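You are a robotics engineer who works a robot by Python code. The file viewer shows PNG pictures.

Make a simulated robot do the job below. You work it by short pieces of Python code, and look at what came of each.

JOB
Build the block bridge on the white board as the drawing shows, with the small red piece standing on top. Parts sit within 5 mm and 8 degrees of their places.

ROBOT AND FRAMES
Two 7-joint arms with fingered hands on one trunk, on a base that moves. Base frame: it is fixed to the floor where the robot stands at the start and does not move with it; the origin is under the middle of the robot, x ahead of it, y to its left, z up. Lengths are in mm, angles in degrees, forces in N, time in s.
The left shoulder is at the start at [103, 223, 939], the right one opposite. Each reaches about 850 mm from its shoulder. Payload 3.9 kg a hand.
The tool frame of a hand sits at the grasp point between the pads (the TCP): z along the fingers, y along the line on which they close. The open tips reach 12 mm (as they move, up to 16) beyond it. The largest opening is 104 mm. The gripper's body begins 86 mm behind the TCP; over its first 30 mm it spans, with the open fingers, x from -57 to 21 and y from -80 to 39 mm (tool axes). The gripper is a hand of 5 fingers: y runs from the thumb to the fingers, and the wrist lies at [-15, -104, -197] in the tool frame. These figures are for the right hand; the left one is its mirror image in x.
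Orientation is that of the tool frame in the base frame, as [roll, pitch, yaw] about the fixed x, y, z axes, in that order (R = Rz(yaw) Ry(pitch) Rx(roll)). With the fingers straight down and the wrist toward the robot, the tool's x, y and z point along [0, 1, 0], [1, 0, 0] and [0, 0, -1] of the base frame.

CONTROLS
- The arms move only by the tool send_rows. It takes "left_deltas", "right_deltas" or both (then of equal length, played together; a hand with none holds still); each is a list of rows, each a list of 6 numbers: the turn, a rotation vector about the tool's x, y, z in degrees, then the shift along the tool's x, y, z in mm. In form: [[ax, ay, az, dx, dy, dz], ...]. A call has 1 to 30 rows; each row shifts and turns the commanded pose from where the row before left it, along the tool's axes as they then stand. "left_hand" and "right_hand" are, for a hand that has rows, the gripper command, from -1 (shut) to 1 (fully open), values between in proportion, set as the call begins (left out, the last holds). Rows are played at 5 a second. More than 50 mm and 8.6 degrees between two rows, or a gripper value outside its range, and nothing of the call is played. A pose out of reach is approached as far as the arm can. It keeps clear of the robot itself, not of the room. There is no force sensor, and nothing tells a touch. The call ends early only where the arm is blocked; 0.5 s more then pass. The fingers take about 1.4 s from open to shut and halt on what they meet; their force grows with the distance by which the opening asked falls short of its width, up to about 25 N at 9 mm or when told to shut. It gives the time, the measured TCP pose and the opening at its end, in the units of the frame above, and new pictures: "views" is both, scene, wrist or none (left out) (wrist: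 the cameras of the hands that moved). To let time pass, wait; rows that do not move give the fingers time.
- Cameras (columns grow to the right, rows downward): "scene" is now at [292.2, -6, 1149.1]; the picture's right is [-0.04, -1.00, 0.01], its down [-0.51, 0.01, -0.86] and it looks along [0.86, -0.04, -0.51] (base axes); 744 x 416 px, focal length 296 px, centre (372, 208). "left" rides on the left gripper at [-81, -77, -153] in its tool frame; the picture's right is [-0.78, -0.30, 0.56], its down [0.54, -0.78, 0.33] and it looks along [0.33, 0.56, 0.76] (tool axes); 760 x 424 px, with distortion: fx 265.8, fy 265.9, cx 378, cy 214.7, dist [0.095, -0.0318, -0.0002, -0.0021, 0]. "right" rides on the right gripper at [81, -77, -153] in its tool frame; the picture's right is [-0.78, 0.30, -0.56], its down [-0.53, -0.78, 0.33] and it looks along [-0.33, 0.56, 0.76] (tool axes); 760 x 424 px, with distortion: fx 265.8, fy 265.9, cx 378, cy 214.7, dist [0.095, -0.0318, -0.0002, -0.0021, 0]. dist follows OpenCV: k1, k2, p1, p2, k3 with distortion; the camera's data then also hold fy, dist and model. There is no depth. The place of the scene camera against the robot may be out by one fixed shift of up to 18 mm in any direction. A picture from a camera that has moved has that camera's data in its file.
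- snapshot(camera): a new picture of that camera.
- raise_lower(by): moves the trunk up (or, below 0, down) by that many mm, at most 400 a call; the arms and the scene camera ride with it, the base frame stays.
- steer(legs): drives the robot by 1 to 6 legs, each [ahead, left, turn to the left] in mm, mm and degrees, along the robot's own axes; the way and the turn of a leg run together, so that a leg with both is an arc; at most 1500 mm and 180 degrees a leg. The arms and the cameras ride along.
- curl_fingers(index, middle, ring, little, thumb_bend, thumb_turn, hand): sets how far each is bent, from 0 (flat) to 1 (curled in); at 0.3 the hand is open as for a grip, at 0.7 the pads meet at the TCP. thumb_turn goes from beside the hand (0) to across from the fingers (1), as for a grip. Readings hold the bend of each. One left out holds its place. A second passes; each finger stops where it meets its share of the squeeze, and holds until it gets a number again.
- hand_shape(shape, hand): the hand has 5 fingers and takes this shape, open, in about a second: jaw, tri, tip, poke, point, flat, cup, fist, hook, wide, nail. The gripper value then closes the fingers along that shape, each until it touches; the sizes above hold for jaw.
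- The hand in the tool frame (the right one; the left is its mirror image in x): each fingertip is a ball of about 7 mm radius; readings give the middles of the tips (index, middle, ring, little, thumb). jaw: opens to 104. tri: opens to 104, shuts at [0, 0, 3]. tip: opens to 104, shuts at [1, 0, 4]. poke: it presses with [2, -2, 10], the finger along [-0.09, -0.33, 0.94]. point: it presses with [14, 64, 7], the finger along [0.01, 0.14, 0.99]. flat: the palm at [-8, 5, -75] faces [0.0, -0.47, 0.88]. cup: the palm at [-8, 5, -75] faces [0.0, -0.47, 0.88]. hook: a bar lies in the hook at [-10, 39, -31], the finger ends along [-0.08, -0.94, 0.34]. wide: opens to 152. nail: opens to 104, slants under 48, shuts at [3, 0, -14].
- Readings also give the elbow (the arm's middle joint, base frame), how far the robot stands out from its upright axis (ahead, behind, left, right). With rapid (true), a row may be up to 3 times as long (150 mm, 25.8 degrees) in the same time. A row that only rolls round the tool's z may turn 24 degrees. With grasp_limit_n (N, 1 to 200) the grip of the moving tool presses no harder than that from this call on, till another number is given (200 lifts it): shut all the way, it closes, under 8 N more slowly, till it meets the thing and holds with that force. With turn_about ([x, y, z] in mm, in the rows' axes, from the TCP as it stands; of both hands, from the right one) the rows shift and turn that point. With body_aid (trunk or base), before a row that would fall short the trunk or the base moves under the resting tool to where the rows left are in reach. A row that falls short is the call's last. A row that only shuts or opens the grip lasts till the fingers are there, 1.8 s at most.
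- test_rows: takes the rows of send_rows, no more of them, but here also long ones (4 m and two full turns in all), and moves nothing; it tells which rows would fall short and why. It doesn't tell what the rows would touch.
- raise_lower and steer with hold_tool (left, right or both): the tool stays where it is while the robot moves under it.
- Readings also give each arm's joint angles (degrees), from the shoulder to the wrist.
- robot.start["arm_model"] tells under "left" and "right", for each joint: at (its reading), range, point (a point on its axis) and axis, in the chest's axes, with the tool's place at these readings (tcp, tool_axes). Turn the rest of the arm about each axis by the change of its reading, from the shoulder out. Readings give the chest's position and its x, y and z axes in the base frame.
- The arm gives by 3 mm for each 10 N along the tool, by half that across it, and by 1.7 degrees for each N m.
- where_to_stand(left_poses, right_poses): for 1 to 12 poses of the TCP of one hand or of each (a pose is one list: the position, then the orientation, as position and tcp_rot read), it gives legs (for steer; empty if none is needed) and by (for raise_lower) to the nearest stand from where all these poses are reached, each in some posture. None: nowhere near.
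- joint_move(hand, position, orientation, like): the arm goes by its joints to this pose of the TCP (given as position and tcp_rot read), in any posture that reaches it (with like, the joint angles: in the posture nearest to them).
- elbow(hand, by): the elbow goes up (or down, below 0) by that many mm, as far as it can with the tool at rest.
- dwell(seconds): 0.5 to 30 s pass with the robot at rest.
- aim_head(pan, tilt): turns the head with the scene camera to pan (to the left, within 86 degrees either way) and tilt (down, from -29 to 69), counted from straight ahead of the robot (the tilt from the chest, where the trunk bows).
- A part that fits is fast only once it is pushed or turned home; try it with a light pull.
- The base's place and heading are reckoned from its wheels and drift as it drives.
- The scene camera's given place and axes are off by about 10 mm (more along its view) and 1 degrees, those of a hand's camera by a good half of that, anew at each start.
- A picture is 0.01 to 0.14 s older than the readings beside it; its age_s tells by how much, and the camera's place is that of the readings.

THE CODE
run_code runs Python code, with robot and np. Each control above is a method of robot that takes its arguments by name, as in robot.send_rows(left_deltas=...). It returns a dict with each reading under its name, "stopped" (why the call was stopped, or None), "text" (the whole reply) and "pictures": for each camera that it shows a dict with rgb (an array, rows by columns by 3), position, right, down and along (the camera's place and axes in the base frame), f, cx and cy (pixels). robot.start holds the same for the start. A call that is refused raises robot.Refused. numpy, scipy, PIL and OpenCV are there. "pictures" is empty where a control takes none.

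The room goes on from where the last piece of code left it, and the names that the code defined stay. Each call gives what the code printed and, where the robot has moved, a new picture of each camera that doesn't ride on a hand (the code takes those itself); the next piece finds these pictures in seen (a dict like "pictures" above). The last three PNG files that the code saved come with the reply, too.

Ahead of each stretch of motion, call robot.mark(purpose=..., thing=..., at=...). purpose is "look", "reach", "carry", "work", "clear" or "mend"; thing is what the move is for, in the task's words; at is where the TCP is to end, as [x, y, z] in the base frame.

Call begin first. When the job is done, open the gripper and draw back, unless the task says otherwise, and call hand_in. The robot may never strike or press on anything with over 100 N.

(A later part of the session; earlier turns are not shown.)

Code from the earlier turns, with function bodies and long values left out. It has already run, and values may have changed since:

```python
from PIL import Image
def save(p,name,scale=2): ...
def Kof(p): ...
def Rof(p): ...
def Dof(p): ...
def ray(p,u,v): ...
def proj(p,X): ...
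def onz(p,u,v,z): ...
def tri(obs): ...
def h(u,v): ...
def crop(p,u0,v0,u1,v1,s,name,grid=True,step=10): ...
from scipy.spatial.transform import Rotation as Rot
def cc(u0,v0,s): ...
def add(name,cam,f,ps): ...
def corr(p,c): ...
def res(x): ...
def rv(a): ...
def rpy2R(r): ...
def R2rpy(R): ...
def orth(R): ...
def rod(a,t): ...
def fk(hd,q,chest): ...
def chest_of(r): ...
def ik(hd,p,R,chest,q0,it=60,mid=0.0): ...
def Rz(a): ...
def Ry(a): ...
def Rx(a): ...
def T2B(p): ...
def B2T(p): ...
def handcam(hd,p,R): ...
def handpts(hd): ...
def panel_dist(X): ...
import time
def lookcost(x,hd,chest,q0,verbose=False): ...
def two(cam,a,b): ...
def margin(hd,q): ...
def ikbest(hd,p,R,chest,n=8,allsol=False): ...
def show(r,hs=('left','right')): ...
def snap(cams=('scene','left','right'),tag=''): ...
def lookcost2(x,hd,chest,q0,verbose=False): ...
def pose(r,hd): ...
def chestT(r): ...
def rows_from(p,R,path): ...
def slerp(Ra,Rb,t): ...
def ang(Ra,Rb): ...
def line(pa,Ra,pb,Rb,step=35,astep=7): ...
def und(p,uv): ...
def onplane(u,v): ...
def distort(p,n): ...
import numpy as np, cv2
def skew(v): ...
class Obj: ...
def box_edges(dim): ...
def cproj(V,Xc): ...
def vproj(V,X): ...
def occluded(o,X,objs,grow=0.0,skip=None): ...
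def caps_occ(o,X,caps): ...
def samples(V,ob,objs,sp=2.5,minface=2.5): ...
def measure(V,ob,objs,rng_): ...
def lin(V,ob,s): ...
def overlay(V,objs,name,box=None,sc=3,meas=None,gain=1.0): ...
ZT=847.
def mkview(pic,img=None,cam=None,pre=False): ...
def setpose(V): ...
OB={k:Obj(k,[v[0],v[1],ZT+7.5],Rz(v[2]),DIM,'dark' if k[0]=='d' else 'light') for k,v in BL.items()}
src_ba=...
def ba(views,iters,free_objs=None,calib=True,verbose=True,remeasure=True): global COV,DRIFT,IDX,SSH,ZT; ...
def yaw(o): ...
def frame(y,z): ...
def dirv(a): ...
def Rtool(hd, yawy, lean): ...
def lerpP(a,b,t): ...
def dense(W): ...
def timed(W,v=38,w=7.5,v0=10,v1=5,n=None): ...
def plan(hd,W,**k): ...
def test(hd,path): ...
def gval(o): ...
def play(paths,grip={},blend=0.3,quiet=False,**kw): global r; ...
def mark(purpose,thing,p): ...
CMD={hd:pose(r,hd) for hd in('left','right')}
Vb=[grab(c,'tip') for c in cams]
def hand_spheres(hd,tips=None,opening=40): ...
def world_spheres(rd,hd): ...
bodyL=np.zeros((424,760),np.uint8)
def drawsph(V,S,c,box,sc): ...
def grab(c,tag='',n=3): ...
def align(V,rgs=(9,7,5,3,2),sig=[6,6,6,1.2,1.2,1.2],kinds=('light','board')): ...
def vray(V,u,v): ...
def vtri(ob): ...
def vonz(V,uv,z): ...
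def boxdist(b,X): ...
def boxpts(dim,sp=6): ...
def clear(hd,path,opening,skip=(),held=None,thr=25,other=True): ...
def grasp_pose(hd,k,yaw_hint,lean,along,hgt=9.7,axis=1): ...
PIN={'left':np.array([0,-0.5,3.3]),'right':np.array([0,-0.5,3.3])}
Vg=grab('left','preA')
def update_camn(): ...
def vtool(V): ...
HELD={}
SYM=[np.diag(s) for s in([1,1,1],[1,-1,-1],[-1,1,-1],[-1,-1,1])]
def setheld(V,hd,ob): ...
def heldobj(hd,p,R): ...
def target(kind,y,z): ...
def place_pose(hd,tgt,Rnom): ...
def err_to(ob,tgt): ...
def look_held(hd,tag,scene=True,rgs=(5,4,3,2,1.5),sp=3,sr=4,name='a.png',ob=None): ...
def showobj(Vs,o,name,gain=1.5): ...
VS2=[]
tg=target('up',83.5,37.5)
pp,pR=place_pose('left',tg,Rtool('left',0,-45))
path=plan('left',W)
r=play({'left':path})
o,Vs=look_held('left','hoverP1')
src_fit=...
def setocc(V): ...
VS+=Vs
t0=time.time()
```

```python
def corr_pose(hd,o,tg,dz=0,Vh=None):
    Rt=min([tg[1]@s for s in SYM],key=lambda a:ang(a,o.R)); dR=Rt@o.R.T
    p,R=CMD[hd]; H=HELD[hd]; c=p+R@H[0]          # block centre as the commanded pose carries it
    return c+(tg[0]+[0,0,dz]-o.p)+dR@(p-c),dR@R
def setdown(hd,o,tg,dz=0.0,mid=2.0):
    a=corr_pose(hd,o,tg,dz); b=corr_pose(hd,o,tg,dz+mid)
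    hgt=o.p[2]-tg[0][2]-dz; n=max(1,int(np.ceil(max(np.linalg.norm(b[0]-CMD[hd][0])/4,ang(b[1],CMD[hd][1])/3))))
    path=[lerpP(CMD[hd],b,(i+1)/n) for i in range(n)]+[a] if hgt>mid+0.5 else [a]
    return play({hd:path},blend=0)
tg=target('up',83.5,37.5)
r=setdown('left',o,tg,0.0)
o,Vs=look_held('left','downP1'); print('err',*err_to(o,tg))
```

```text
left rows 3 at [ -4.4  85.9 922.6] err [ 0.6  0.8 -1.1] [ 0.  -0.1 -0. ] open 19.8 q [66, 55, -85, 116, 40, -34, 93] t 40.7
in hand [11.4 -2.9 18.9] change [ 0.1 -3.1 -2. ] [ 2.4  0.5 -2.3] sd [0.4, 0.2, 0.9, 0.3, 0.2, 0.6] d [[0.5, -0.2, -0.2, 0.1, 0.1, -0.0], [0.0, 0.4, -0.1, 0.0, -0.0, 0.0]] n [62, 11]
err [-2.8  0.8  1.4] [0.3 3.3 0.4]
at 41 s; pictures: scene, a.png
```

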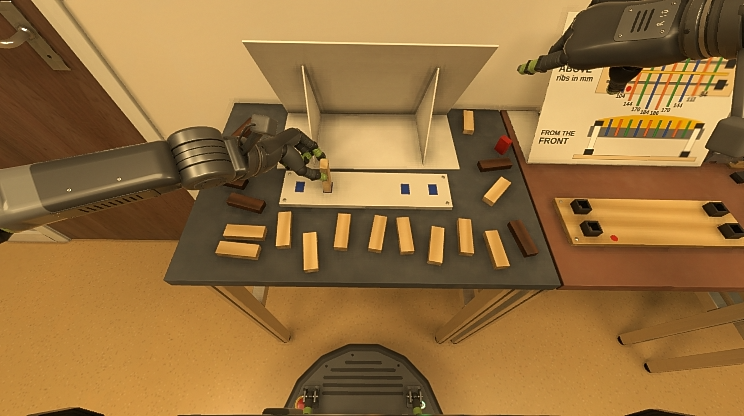

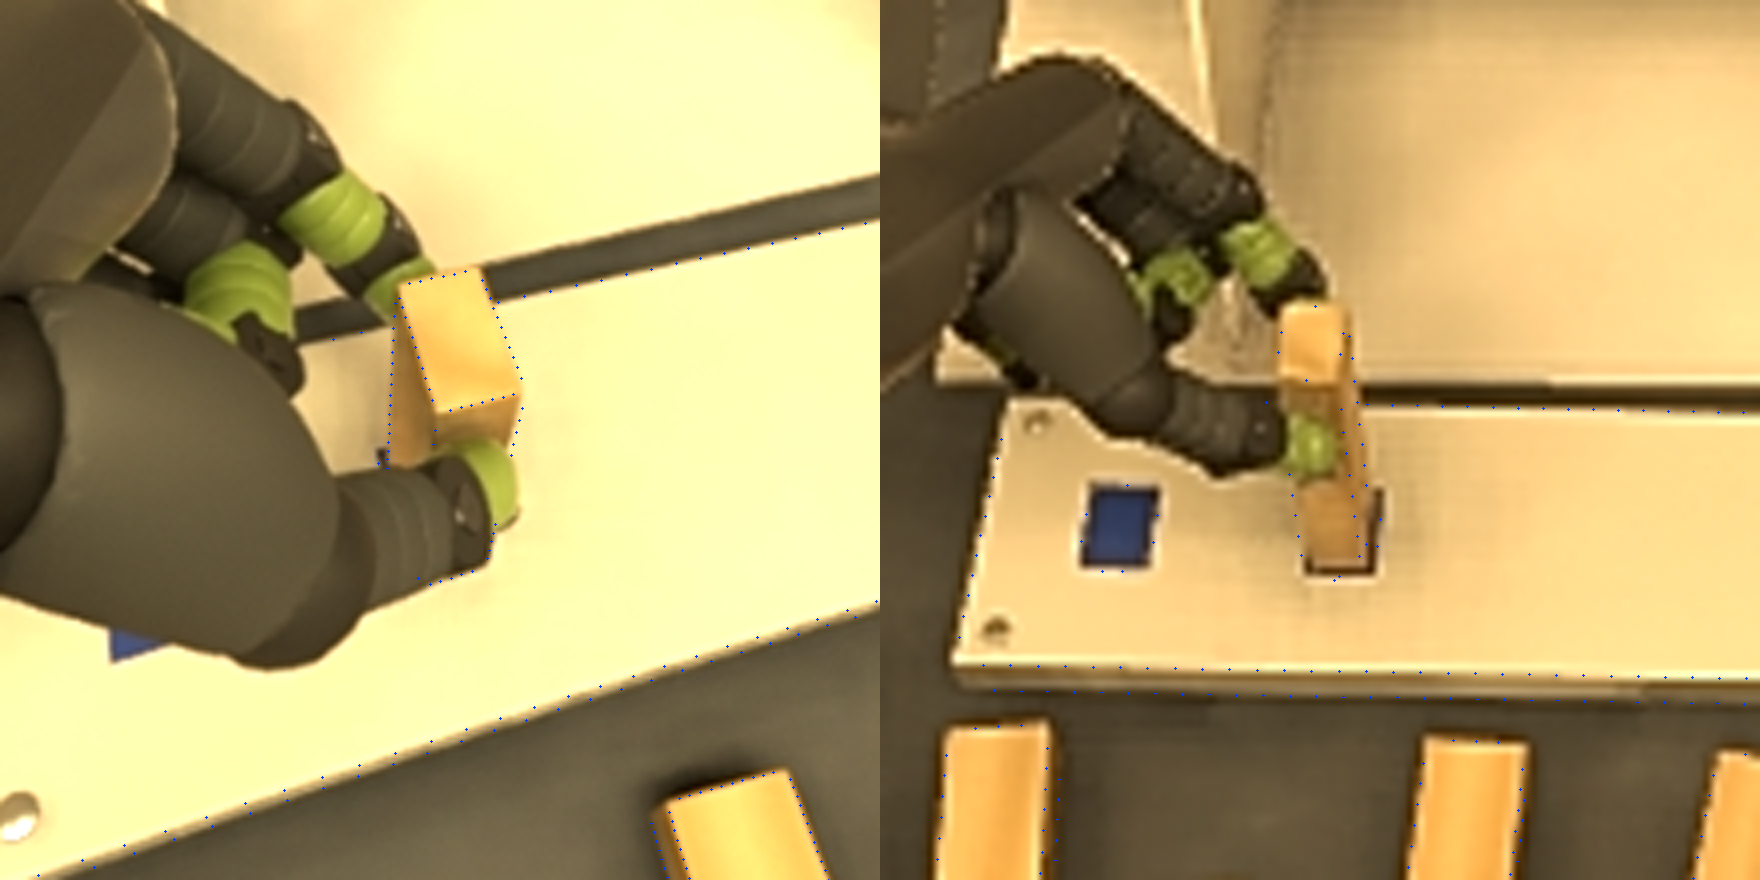

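```python
src_ba=src_ba.replace("pp,RR,sp,sr=o.prior; addp(range(k,k+6),np.eye(6),np.r_[o.p-pp,np.degrees(Rot.from_matrix(o.R@RR.T).as_rotvec())],np.r_[np.ones(3)*sp,np.ones(3)*sr])",
"pp,RR,sp,sr=o.prior; Lm=sp if np.ndim(sp)==2 else np.diag(1/np.r_[np.ones(3)*sp,np.ones(3)*sr]); addp(range(k,k+6),Lm,Lm@np.r_[o.p-pp,np.degrees(Rot.from_matrix(o.R@RR.T).as_rotvec())],np.ones(6))")
src_ba=src_ba.replace("measure(V,o,V['objs'],rg))","measure(V,o,V['objs'],rg if V['cam']!='scene' or len(views)==1 else min(rg,max(1.25,rg*0.55))))")
exec(src_ba)
src_fit=src_fit.replace("    s=samples(V,ob,objs)\n","    s=samples(V,ob,objs,sp=1.5 if (V['cam']=='scene' and getattr(ob,'fine',0)) else 2.5,minface=2.0 if V['cam']=='scene' else 2.5)\n")
exec(src_fit)
def pinch_prior(o,p,R,hd,st=(1.2,.6,1.2),sr=(1.0,4,1.2)):
    g=p+R@PIN[hd]; A=np.zeros((6,6)); A[:3,:3]=R.T; A[:3,3:]=-R.T@skew(g-o.p)[0]*np.pi/180; A[3:,3:]=R.T
    o.prior=(o.p.copy(),o.R.copy(),A/np.r_[st,sr][:,None],None)
def score(Vs,o): return sum(np.exp(-0.5*(s['r']/0.35)**2).sum() for W in Vs for oo,s in W['meas'] if oo is o and s is not None)
def fit_held(hd,Vs,base,turns=(0,),**pk):
    V=Vs[0]; p,R=vtool(V); best=None; stat=[[x for x in W['objs'] if x.name!=base[3]] for W in Vs]
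    for t in turns:
        o=Obj(base[3],p+R@base[0],R@base[1],base[2],base[4]); o.fine=1; pinch_prior(o,p,R,hd,**pk)
        g=p+R@PIN[hd]; dR=rv(np.radians(t)*R[:,1]); o.p=g+dR@(o.p-g); o.R=dR@o.R
        for W,s in zip(Vs,stat): W['objs']=s+[o]
        ba(Vs,[3,2,1.5],free_objs=[o],calib=False,verbose=False); sc=score(Vs,o)
        if best is None or sc>best[0]+1: best=(sc,o)
    o=best[1]
    for W,s in zip(Vs,stat): W['objs']=s+[o]
    ba(Vs,[1.5],free_objs=[o],calib=False,verbose=False); setheld(V,hd,o); new=HELD[hd]
    print('in hand',new[0],'change',new[0]-base[0],np.degrees(Rot.from_matrix(new[1]@base[1].T).as_rotvec()),'sd',o.sd.round(1).tolist(),'d',[W['d'][:3].round(1).tolist() for W in Vs],'n',[len(s['r']) if s else 0 for W in Vs for oo,s in W['meas'] if oo is o],'score %.0f'%score(Vs,o))
    return o
def look_held(hd,tag,scene=True,turns=(0,),name='a.png',extra=False,**pk):
    V=grab(hd,tag); k=HELD[hd][3]; Vs=[V]+([grab('scene',tag)] if scene else [])+([grab('left' if hd=='right' else 'right',tag)] if extra else [])
    for W in Vs:
        W['objs']=[o for kk,o in OB.items() if kk!=k]; oc=heldobj(hd,*vtool(V)); oc.kind='occ'; oc.dim=oc.dim+3; W['objs'].append(oc)
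        align(W,(4,3,2) if W['cam']!='scene' else (2,1.5),sig=[1.5,1.5,1.5,.3,.3,.3]); W['objs'].pop()
    o=fit_held(hd,Vs,HELD[hd],turns,**pk); showobj(Vs[:2],o,name,gain=1.15); VS2.extend(Vs); return o,Vs
Vh=VS[-2]; oh=[x for x in Vh['objs'] if x.name=='A'][0]; setheld(Vh,'left',oh)
o=fit_held('left',Vs,HELD['left'],turns=(0,-3,3)); print('err',*err_to(o,tg)); showobj(Vs,o,'a.png',1.15)
```

```text
in hand [12.  -0.6 20.4] change [ 0.2 -0.6 -0.1] [ 0.8  0.2 -0.4] sd [0.4, 0.2, 0.6, 0.3, 0.6, 0.6] d [[0.5, -0.1, -0.2], [0.0, 0.4, -0.1]] n [51, 41] score 71
err [-0.5  0.3 -0.1] [0.1 1.  0. ]
at 41 s; pictures: a.png
```

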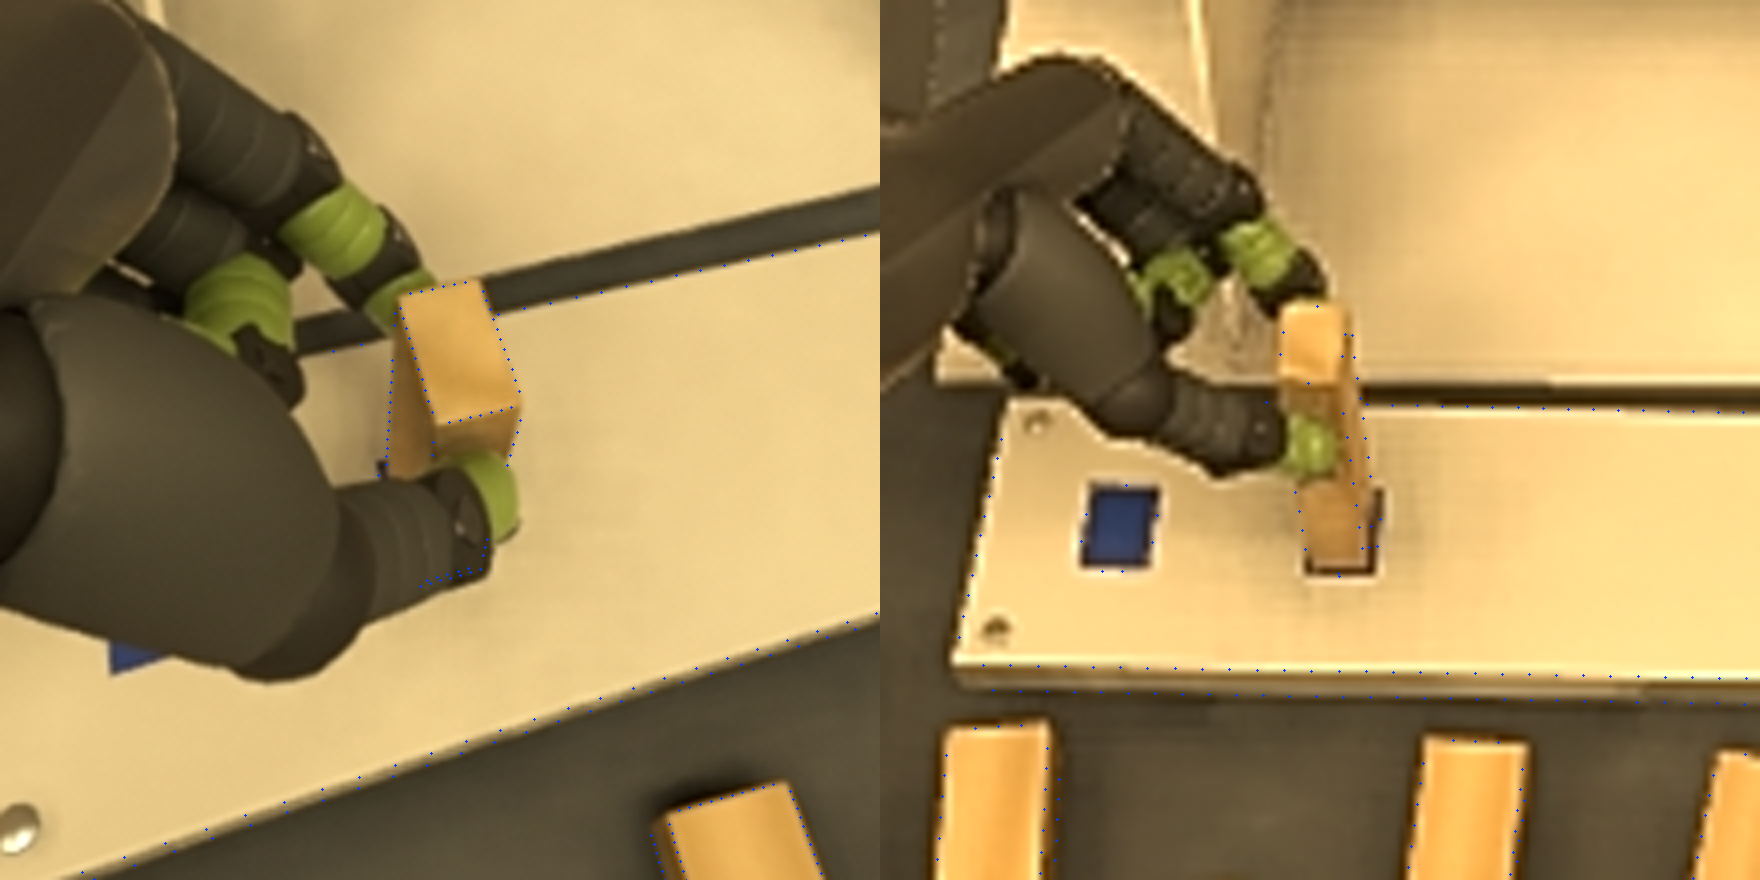

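```python
PLACE={}
def settle(hd,k,tg,Vs=None,name='a.png',zs=0.15):
    H=HELD[hd]; ol=LAST[hd]
    Rt=min([tg[1]@s for s in SYM],key=lambda a:ang(a,ol.R))
    o=Obj(k,[ol.p[0],ol.p[1],tg[0][2]],Rt,H[2],H[4]); o.fine=1; o.zrel=tg[0][2]-ZT; o.zs=zs; o.ts=0.2; o.prior=(o.p.copy(),o.R.copy(),2,2)
    OB[k]=o; PLACE[k]=tg
    Vs=[grab(hd,'rel'+k),grab('scene','rel'+k)]
    for W in Vs: align(W,(3,2) if W['cam']!='scene' else (2,1.5),sig=[1.5,1.5,1.5,.3,.3,.3])
    ba(Vs,[3,2,1.5],free_objs=[o],calib=False,verbose=False)
    print(k,'placed err',*err_to(o,tg),'sd',o.sd.round(1).tolist(),'score %.0f of'%score(Vs,o),[len(s['r']) if s else 0 for W in Vs for oo,s in W['meas'] if oo is o])
    showobj(Vs,o,name,1.15); VS2.extend(Vs); return Vs
LAST={'left':o}
mark('clear','left inner foot',CMD['left'][0])
r=play({'left':[CMD['left']]},{'left':gval(44)},blend=0)
Vs=settle('left','P1',tg)
```

```text
left rows 1 at [ -4.5  86.  922.6] err [ 0.5  0.9 -1.1] [ 0. -0.  0.] open 42.3 q [66, 55, -85, 116, 40, -34, 93] t 42.5
P1 placed err [-0.4  1.1 -0. ] [ 0.1 -0.  -0.6] sd [0.2, 0.1, 0.1, 0.1, 0.2, 0.5] score 82 of [74, 44]
at 42 s; pictures: scene, a.png
```

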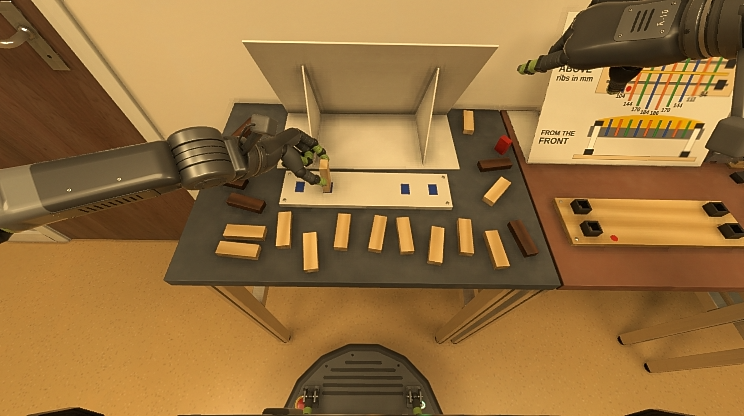

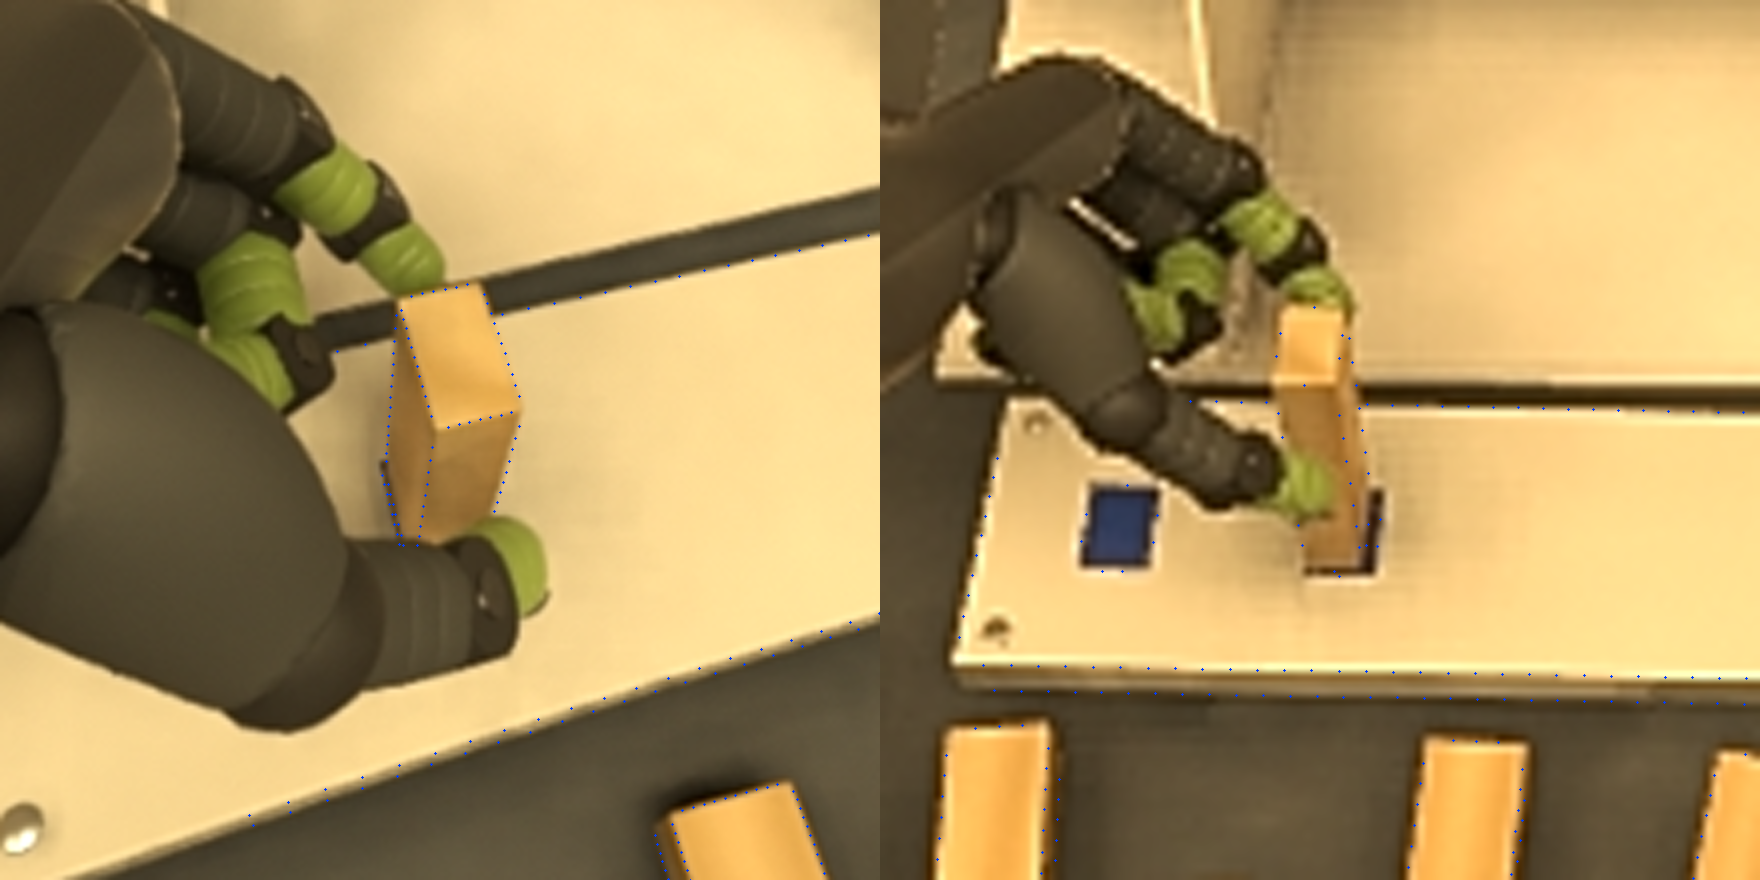

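```python
def back(hd,d,up=0):
    p,R=CMD[hd]; return (p-R[:,2]*d+[0,0,up],R)
gL=grasp_pose('left','D',-84,30,19,9.6); gR_=grasp_pose('right','N',82,40,19,9.6)
pL=plan('left',[back('left',55),([-90,160,965],Rtool('left',-45,-5)),(gL[0]+[0,0,60],gL[1]),gL],v0=6)
print(len(pL),test('left',pL),clear('left',pL,42))
pR=plan('right',[([90,-265,985],gR_[1]),(gR_[0]+[-20,0,40],gR_[1]),(gR_[0]+[-6,0,22],gR_[1])],n=len(pL))
print(len(pR),test('right',pR),clear('right',pR,60,thr=40),clear('right',[gR_],42,thr=40))
```

```text
22 every row is in reach {'P1': (6.6, 'row0.3', 's11'), 'B': (2.7, 'row21.0', 's23'), 'D': (7.5, 'row20.7', 's24'), 'E': (-2.7, 'row21.0', 's10'), 'C': (7.0, 'row21.0', 's22'), 'table': (0.7, 'row21.0', 's24')}
22 every row is in reach {'panel': (5.2, 'row18.0', 's39'), 'red': (29.9, 'row21.0', 's18'), 'N': (20.9, 'row21.0', 's11'), 'plate': (20.9, 'row21.0', 's11'), 'table': (23.0, 'row21.0', 's24')} {'N': (7.5, 'row0.0', 's24'), 'red': (18.6, 'row0.0', 's15'), 'panel': (6.2, 'row0.0', 's39'), 'plate': (8.3, 'row0.0', 's10'), 'nb': (36.6, 'row0.0', 's53'), 'table': (1.0, 'row0.0', 's24')}
at 42 s; pictures: scene
```

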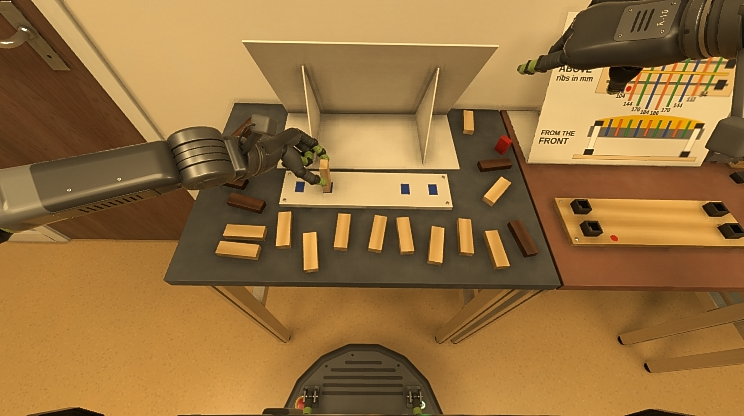

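```python
def cropmap(W,o):
    u,v=vproj(W,o.p)[0]; hw,sc=(110,4) if W['cam']!='scene' else (55,8)
    return cc(int(u)-hw,int(v)-hw,sc)
f1,f2=cropmap(Vs[0],OB['P1']),cropmap(Vs[1],OB['P1']); pt,Rt=vtool(Vs[0])
for nm,a,b in[('itip',(407,260),(1320,292)),('iDIP',(368,208),(1295,252)),('imid',(330,190),(1265,222)),('iPIP',(290,150),(1243,190)),('iprox',(215,115),(1190,160)),('ttip',(510,565),(1305,487)),('tIP',(465,595),(1235,470)),('tprox',(400,600),(1180,445)),('tMCP',(280,600),(1112,385)),('mDIP',(297,365),(1185,322)),('mmid',(252,282),(1190,268)),('mPIP',(235,205),(1195,222))]:
    X,e=vtri([(Vs[0],f1(*a)),(Vs[1],f2(b[0]-880,b[1]))]); print(nm,(Rt.T@(X-pt))*[-1,1,1],e)
print(r['left_fingertips'])
```

```text
itip [ 4.1 26.8 -0.8] 0.4
iDIP [ 4.  34.9 -9.7] 0.3
imid [  4.9  34.9 -21.2] 0.7
iPIP [  3.1  42.3 -27.7] 0.5
iprox [ -0.7  45.2 -41.6] 0.3
ttip [  2.5 -31.9   2.9] 0.2
tIP [  4.4 -39.7 -18.4] 1.6
tprox [  3.3 -40.8 -33.3] 2.1
tMCP [  5.7 -41.1 -56.7] 0.2
mDIP [ -2.1  -1.9 -34.4] 0.8
mmid [ -7.2  18.5 -32.7] 0.6
mPIP [ -7.4  34.3 -32.9] 0.2
[[-0.1, 28.3, 3.4], [8.6, -3.6, -47.3], [24.5, -7.2, -56.7], [36.6, -7.4, -62.9], [0.1, -29.9, 3.4]]
at 42 s; pictures: none, as the robot has not moved
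```

```python
def hand_spheres(hd,tips=None,opening=40):
    sx=1 if hd=='right' else -1
    if tips is None: hi=opening/2+7.5; ht=opening/2+8.7
    else: hi=tips[0][1]; ht=-tips[4][1]
    def chain(K,ns):
        K=np.array(K,float); out=[]
        for a,b,n in zip(K,K[1:],ns): out+=[a+(b-a)*t for t in np.arange(n)/n]
        return out+[K[-1]]
    k=min(1,max(0,(58-hi)/30))
    S=chain([[10,20,-78,12.5],[3,43+(hi-28)*0.05,-32-(hi-28)*0.15,10],[1,hi+7*k-5*(1-k),-11,8.5],[0,hi,3.3,7.5]],[5,3,3])
    S+=chain([[0,-42,-100,21],[2,-(ht*0.5+26),-57,16],[1,-(ht+9.5*k),-18,10],[0,-ht,3.3,8.3]],[3,5,4])
    for x,dz in[(-9,0),(-27,-3),(-44,-12)]:
        for y,z in[(20,-78),(28,-55),(34,-33),(17,-33),(0,-33),(-5,-48)]: S.append([x,y,z+dz*(z>-70),10.5 if z>-70 else 13])
    for x in(0,-18,-36):
        for y,z in[(0,-88),(-20,-100),(-40,-112)]: S.append([x,y,z,22])
    S+=[[-15,-62,-130,36],[-15,-80,-155,40],[-15,-104,-197,50],[81,-77,-153,18],[90,-88,-168,26],[60,-90,-175,15],[30,-95,-180,15]]
    S=np.array(S,float); S[:,0]*=sx; return S
cs=[]
for W in Vs:
    u,v=vproj(W,OB['P1'].p)[0]; hw,sc=(110,4) if W['cam']!='scene' else (55,8); box=(int(u)-hw,int(v)-hw,int(u)+hw,int(v)+hw)
    c=overlay(W,[],None,box,sc,gain=1.2); S_=hand_spheres('left',r['left_fingertips']); S_=np.c_[pt+S_[:,:3]@Rt.T,S_[:,3]]; cs.append(drawsph(W,S_[:43],c,box,sc))
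Image.fromarray(np.hstack(cs)).save('a.png')
gL=grasp_pose('left','E',-81,30,19,9.8); gR_=grasp_pose('right','N',82,48,21,9.8)
pL=plan('left',[back('left',55),([-110,130,965],Rtool('left',-45,-5)),(gL[0]+[0,0,60],gL[1]),gL],v0=6)
print(len(pL),test('left',pL),clear('left',pL,40))
pR=plan('right',[([60,-275,985],gR_[1]),(gR_[0]+[-40,-4,42],gR_[1]),(gR_[0]+[-10,0,20],gR_[1])],n=len(pL))
print(len(pR),test('right',pR),clear('right',pR,45,thr=40),clear('right',[gR_],38,thr=40))
```

```text
22 left hand would fall short: row 16, 17, 18 (row 16: joint 4 at its end (1 is at the shoulder); short by 10.0 mm and 5.0 degrees; another posture of the arm reaches the last pose; with body_aid the robot looks for a place from which the rows are in reach)
left fingertips at the last pose, as now bent (base frame): [[554.0, -64.0, 856.0], [524.0, -42.0, 905.0], [531.0, -35.0, 921.0], [537.0, -32.0, 933.0], [529.0, -11.0, 857.0]] {'P1': (5.9, 'row0.0', 's11'), 'E': (7.4, 'row21.0', 's24'), 'F': (18.0, 'row20.0', 's11'), 'table': (2.4, 'row21.0', 's24')}
22 every row is in reach {'panel': (4.5, 'row21.0', 's39'), 'red': (18.2, 'row17.3', 's19'), 'N': (14.7, 'row21.0', 's11'), 'plate': (23.2, 'row21.0', 's11'), 'table': (22.4, 'row21.0', 's24'), 'M': (38.0, 'row21.0', 's56')} {'M': (17.1, 'row0.0', 's56'), 'N': (6.4, 'row0.0', 's24'), 'd5': (40.0, 'row0.0', 's55'), 'red': (13.2, 'row0.0', 's15'), 'panel': (5.7, 'row0.0', 's39'), 'plate': (9.7, 'row0.0', 's9'), 'table': (2.4, 'row0.0', 's24')}
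at 42 s; pictures: scene, a.png
```

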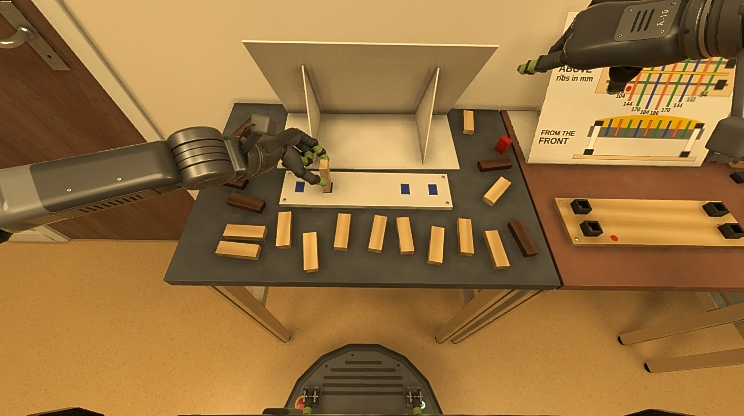

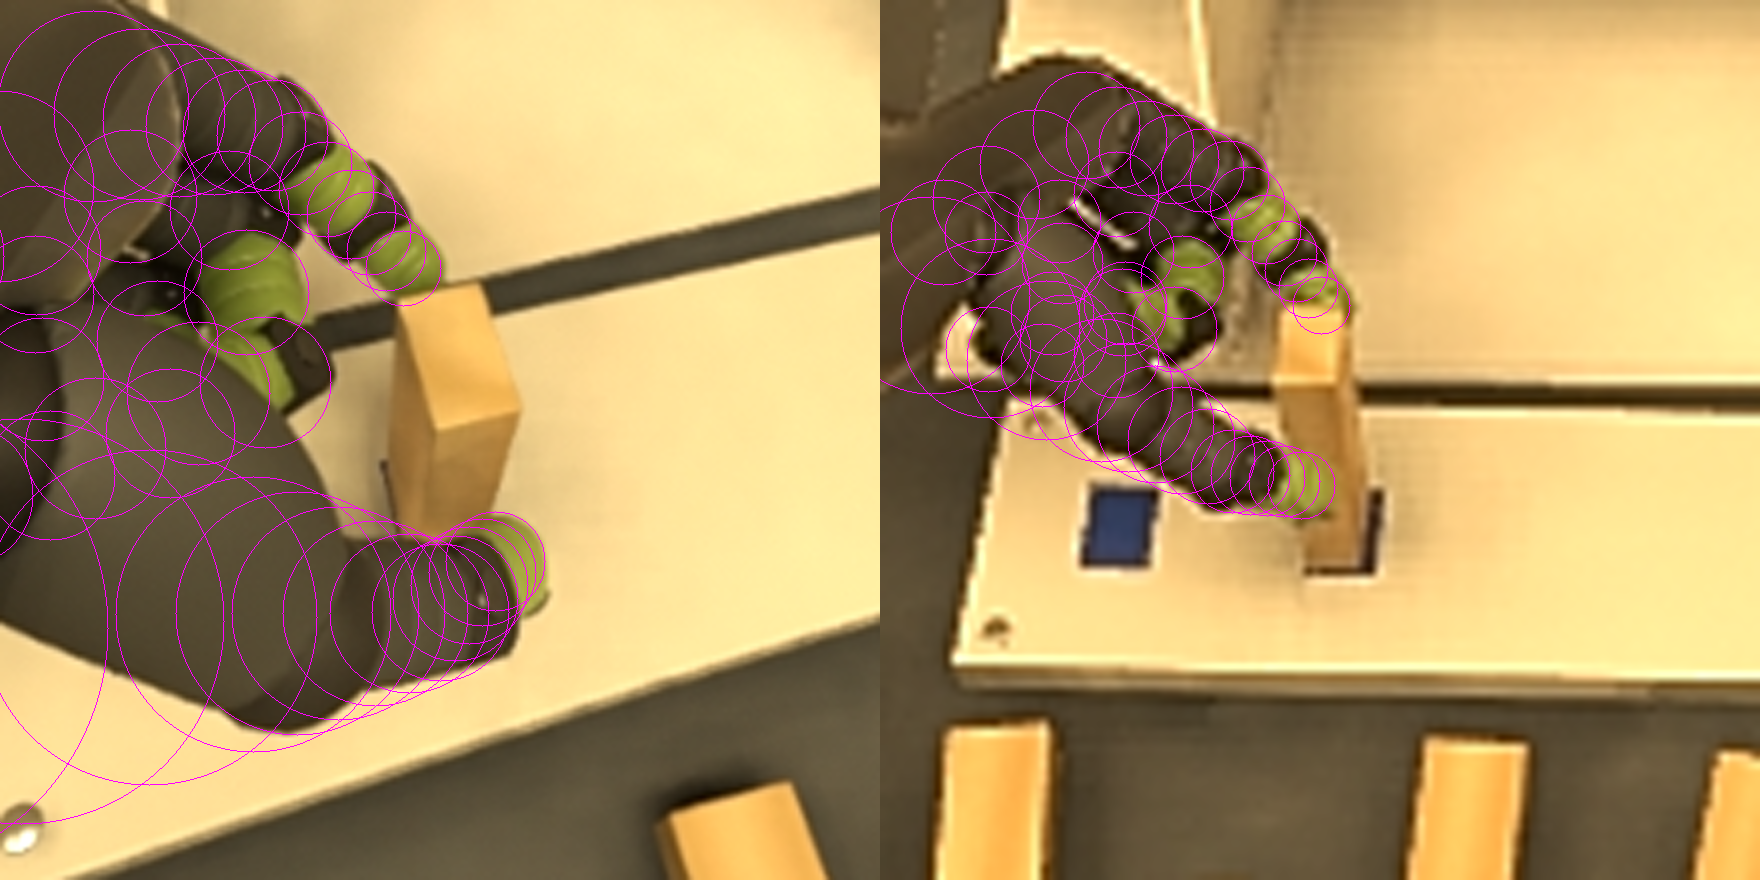

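```python
_hs=hand_spheres
def hand_spheres(hd,tips=None,opening=40):
    S=_hs(hd,tips,opening); S[33,1]=32; S[39,1]=26; S[38,1]=23; return S
gL=grasp_pose('left','F',-93,30,19,9.8); gR_=grasp_pose('right','N',82,46,24,9.8)
pL=plan('left',[back('left',55),([-90,90,965],Rtool('left',-50,-5)),(gL[0]+[0,0,55],gL[1]),gL],v0=6)
tl=test('left',pL); print(len(pL),tl,clear('left',pL,40))
pR=plan('right',[([60,-280,995],gR_[1]),(gR_[0]+[-45,-6,48],gR_[1]),(gR_[0]+[-12,-1.5,20],gR_[1])],n=len(pL))
tr=test('right',pR); print(len(pR),tr,clear('right',pR,45,thr=30),clear('right',[gR_],38,thr=30))
if 'every' in tl and 'every' in tr:
    mark('reach','light blocks for the next two feet',gL[0])
    r=play({'left':pL,'right':pR},{'right':gval(39)})
    Vg=grab('left','preF'); align(Vg,(3,2)); VR=grab('right','hoverN'); align(VR,(4,3,2)); Vsc=grab('scene','hoverN'); print(Vg['d'],VR['d'],r['right_fingertips'])
    showobj([Vg],OB['F'],'a.png',1.4); showobj([VR,Vsc],OB['N'],'b.png',1.4)
```

```text
23 every row is in reach {'P1': (5.9, 'row0.0', 's11'), 'E': (4.0, 'row22.0', 's21'), 'F': (7.4, 'row21.0', 's24'), 'G': (10.7, 'row22.0', 's7'), 'table': (2.4, 'row22.0', 's24')}
23 every row is in reach {'red': (16.8, 'row22.0', 's17'), 'panel': (13.8, 'row22.0', 's39'), 'N': (13.4, 'row22.0', 's11'), 'plate': (23.6, 'row22.0', 's11'), 'table': (22.4, 'row22.0', 's24')} {'M': (23.7, 'row0.0', 's56'), 'N': (6.4, 'row0.0', 's24'), 'red': (13.2, 'row0.0', 's15'), 'panel': (12.7, 'row0.0', 's39'), 'plate': (9.5, 'row0.0', 's9'), 'table': (2.4, 'row0.0', 's24')}
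left rows 23 at [-128.1   44.1  862.3] err [ 0.7 -0.1  0.9] [-0.1  0.   0.1] open 42.5 q [75, 46, -108, 131, 26, -39, 7] t 47.6
right rows 23 at [ 185.2 -261.1  876.8] err [-0.9 -0.5 -4. ] [ 0.   0.2 -0. ] open 39.1 q [51, 41, -51, 71, 85, -37, -90] t 47.6
[-0.4 -2.5 -0.4  0.   0.1 -0. ] [ 1.3 -0.4 -0.7 -0.2  0.   0.1] [[0.5, 27.7, 4.8], [-8.5, -3.5, -46.6], [-25.4, -7.0, -54.8], [-36.5, -7.7, -61.7], [0.1, -27.8, 3.5]]
at 48 s; pictures: scene, a.png, b.png
```

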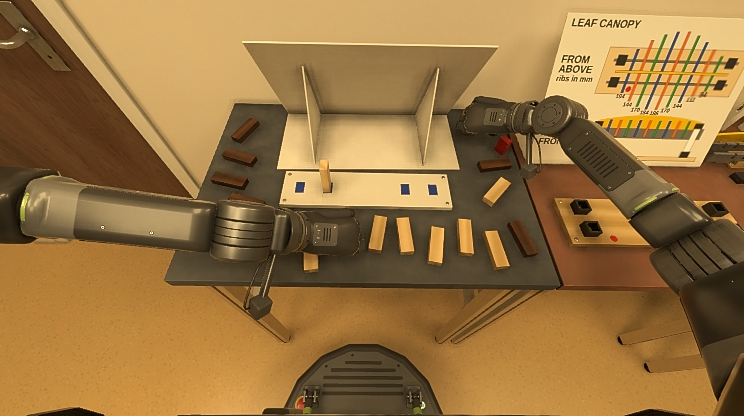

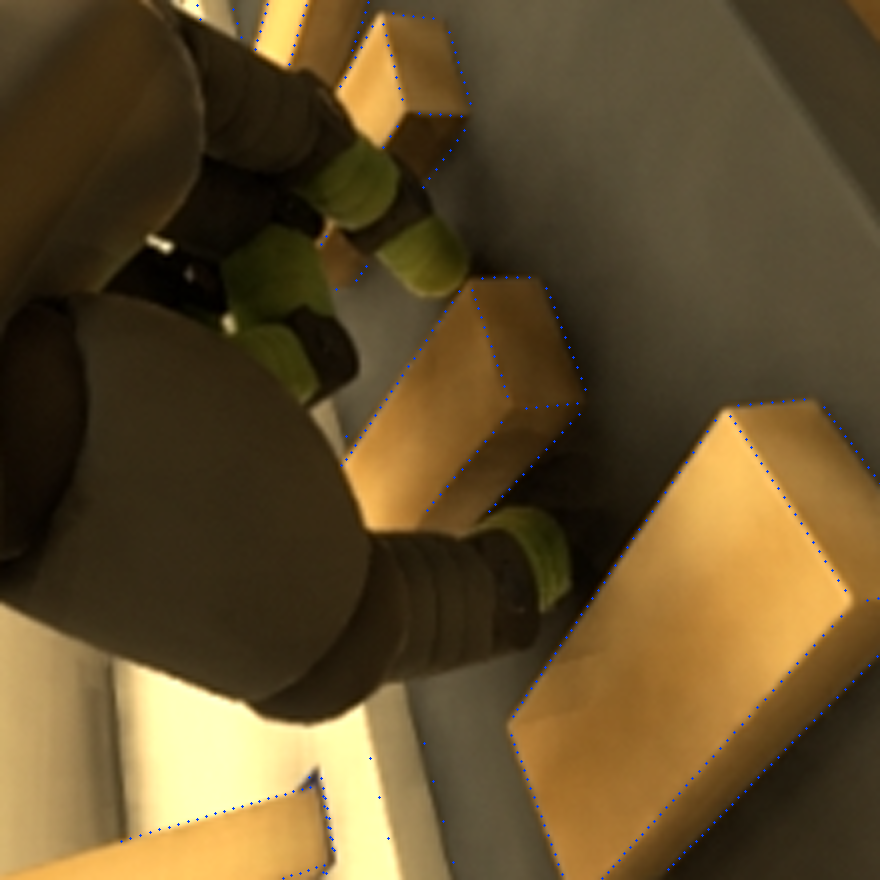

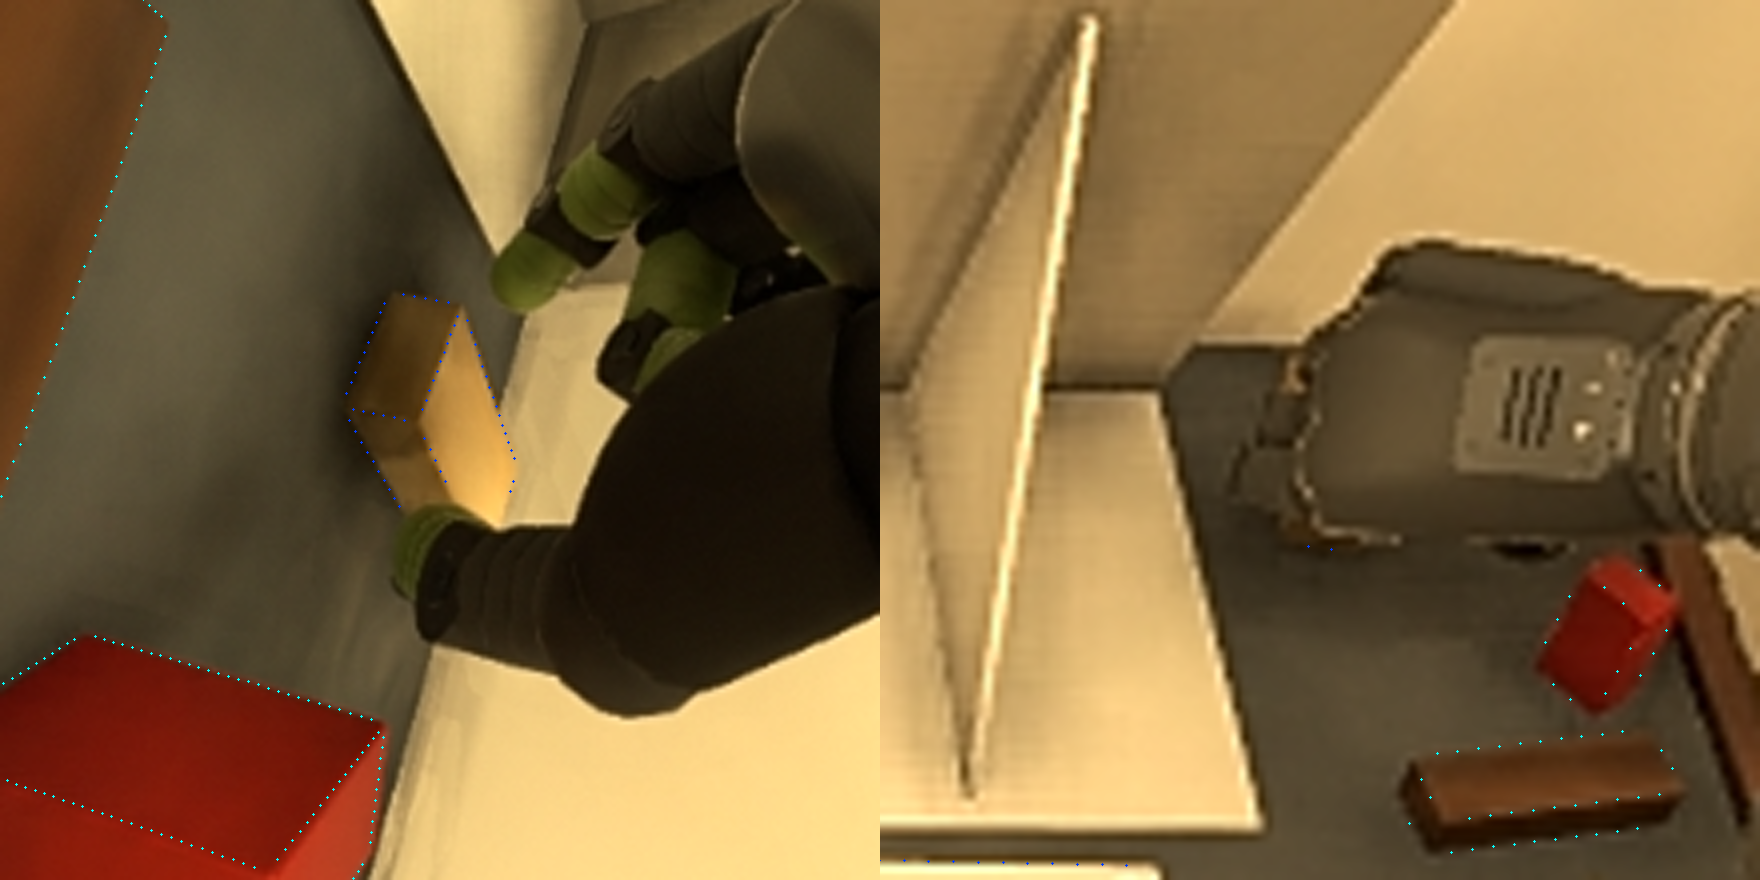

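```python
align(Vsc,(2,1.5)); print(Vsc['d'].round(2).tolist(),r['robot x, y, heading'],r['chest position'])
VS+=[Vg,VR,Vsc]; ba(VS,[2,1.5],verbose=3); update_camn()
def vis_goal(V,goal):
    hd=V['cam']; p,R=vtool(V); dR=goal[1]@R.T
    return CMD[hd][0]+goal[0]-p,dR@CMD[hd][1]
gL=grasp_pose('left','F',-93,30,19,9.8); gR_=grasp_pose('right','N',82,46,24,9.8)
print('L vis err',vtool(Vg)[0]-gL[0],ang(vtool(Vg)[1],gL[1]),'R',vtool(VR)[0]-gR_[0],ang(vtool(VR)[1],gR_[1]))
```

```text
[0.86, 1.61, -0.01, -0.08, 0.04, -0.07] [277.8, -219.7, 16.6] [258.6, -227.7, 1199.4]
scene [-0.8, -3.42, -5.7, 0.33, -1.44, 0.97] sd [5.25, 2.07, 2.29, 0.07, 0.07, 0.07]
left [5.48, -2.59, -2.11, 0.66, 0.16, 0.17] sd [0.45, 0.39, 0.61, 0.06, 0.04, 0.05]
right [1.93, 0.58, -3.34, 0.67, -0.06, -0.48] sd [0.61, 0.54, 0.64, 0.07, 0.06, 0.06]
SSH [-11.1   2.6  -4.8] drift [-0.37, 1.93, 0.01, -0.0, -0.0, 0.34] ZT 848.65 +- 0.58 EB [0.04, 0.12, 0.02]
  left preF n 779 med 0.18 [-0.3, -1.97, -0.42, 0.02, 0.1, -0.05]
  right hoverN n 442 med 0.23 [0.92, -0.39, -0.64, 0.02, 0.03, 0.01]
  scene hoverN n 598 med 0.14 [0.12, 0.43, -0.04, 0.0, -0.01, 0.0]
L vis err [ 0.6 -0.7  0.4] 0.16058556447078526 R [-12.   -2.3  15.8] 0.40311374380655235
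at 48 s; pictures: none, as the robot has not moved
```

```python
g2=vis_goal(VR,gR_); mark('reach','light block for the right inner foot',gR_[0])
r=play({'right':plan('right',[(g2[0]+[-2,0,8],g2[1]),g2])},blend=0)
VgR=grab('right','preN'); align(VgR,(3,2)); print('R vis err',vtool(VgR)[0]-gR_[0])
if np.linalg.norm(vtool(VgR)[0]-gR_[0])<2.5:
    r=play({'left':[CMD['left']]*3,'right':[CMD['right']]*3},{'left':-1,'right':-1},blend=0,grasp_limit_n=12)
    setheld(Vg,'left',OB['F']); setheld(VgR,'right',OB['N']); del OB['F'],OB['N']
    o,Vs=look_held('left','gripF',scene=False,name='a.png'); o,Vs=look_held('right','gripN',scene=False,name='b.png')
```

```text
right rows 3 at [ 195.3 -257.8  862.2] err [-2.6  0.7 -1.6] [-0.2  0.2 -0.2] open 39.1 q [51, 38, -51, 66, 86, -36, -94] t 49.4
R vis err [-2.1  0.1  0.7]
left rows 3 at [-127.8   43.6  862.2] err [ 0.8 -0.6  0.5] [-0.2  0.   0. ] open 20.4 q [75, 46, -108, 131, 26, -39, 7] t 51.4
right rows 3 at [ 195.3 -258.1  862.2] err [-2.6  0.3 -1.6] [-0.1  0.2 -0.1] open 19.7 q [51, 38, -51, 67, 86, -36, -94] t 51.4
in hand [14.4 -0.8 14.3] change [-0.2  0.3 -0.5] [ 0.7 -0.8 -0.3] sd [0.7, 0.6, 0.6, 0.8, 0.9, 0.8] d [[-0.3, -2.0, -0.4]] n [51] score 36
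in hand [-16.8  -0.8  25.5] change [-1.  -0.6  1.2] [ 0.3 -0.4 -1.3] sd [0.9, 0.6, 0.5, 0.9, 0.7, 1.0] d [[-0.6, 0.4, -0.6]] n [33] score 24
at 51 s; pictures: scene, a.png, b.png
```

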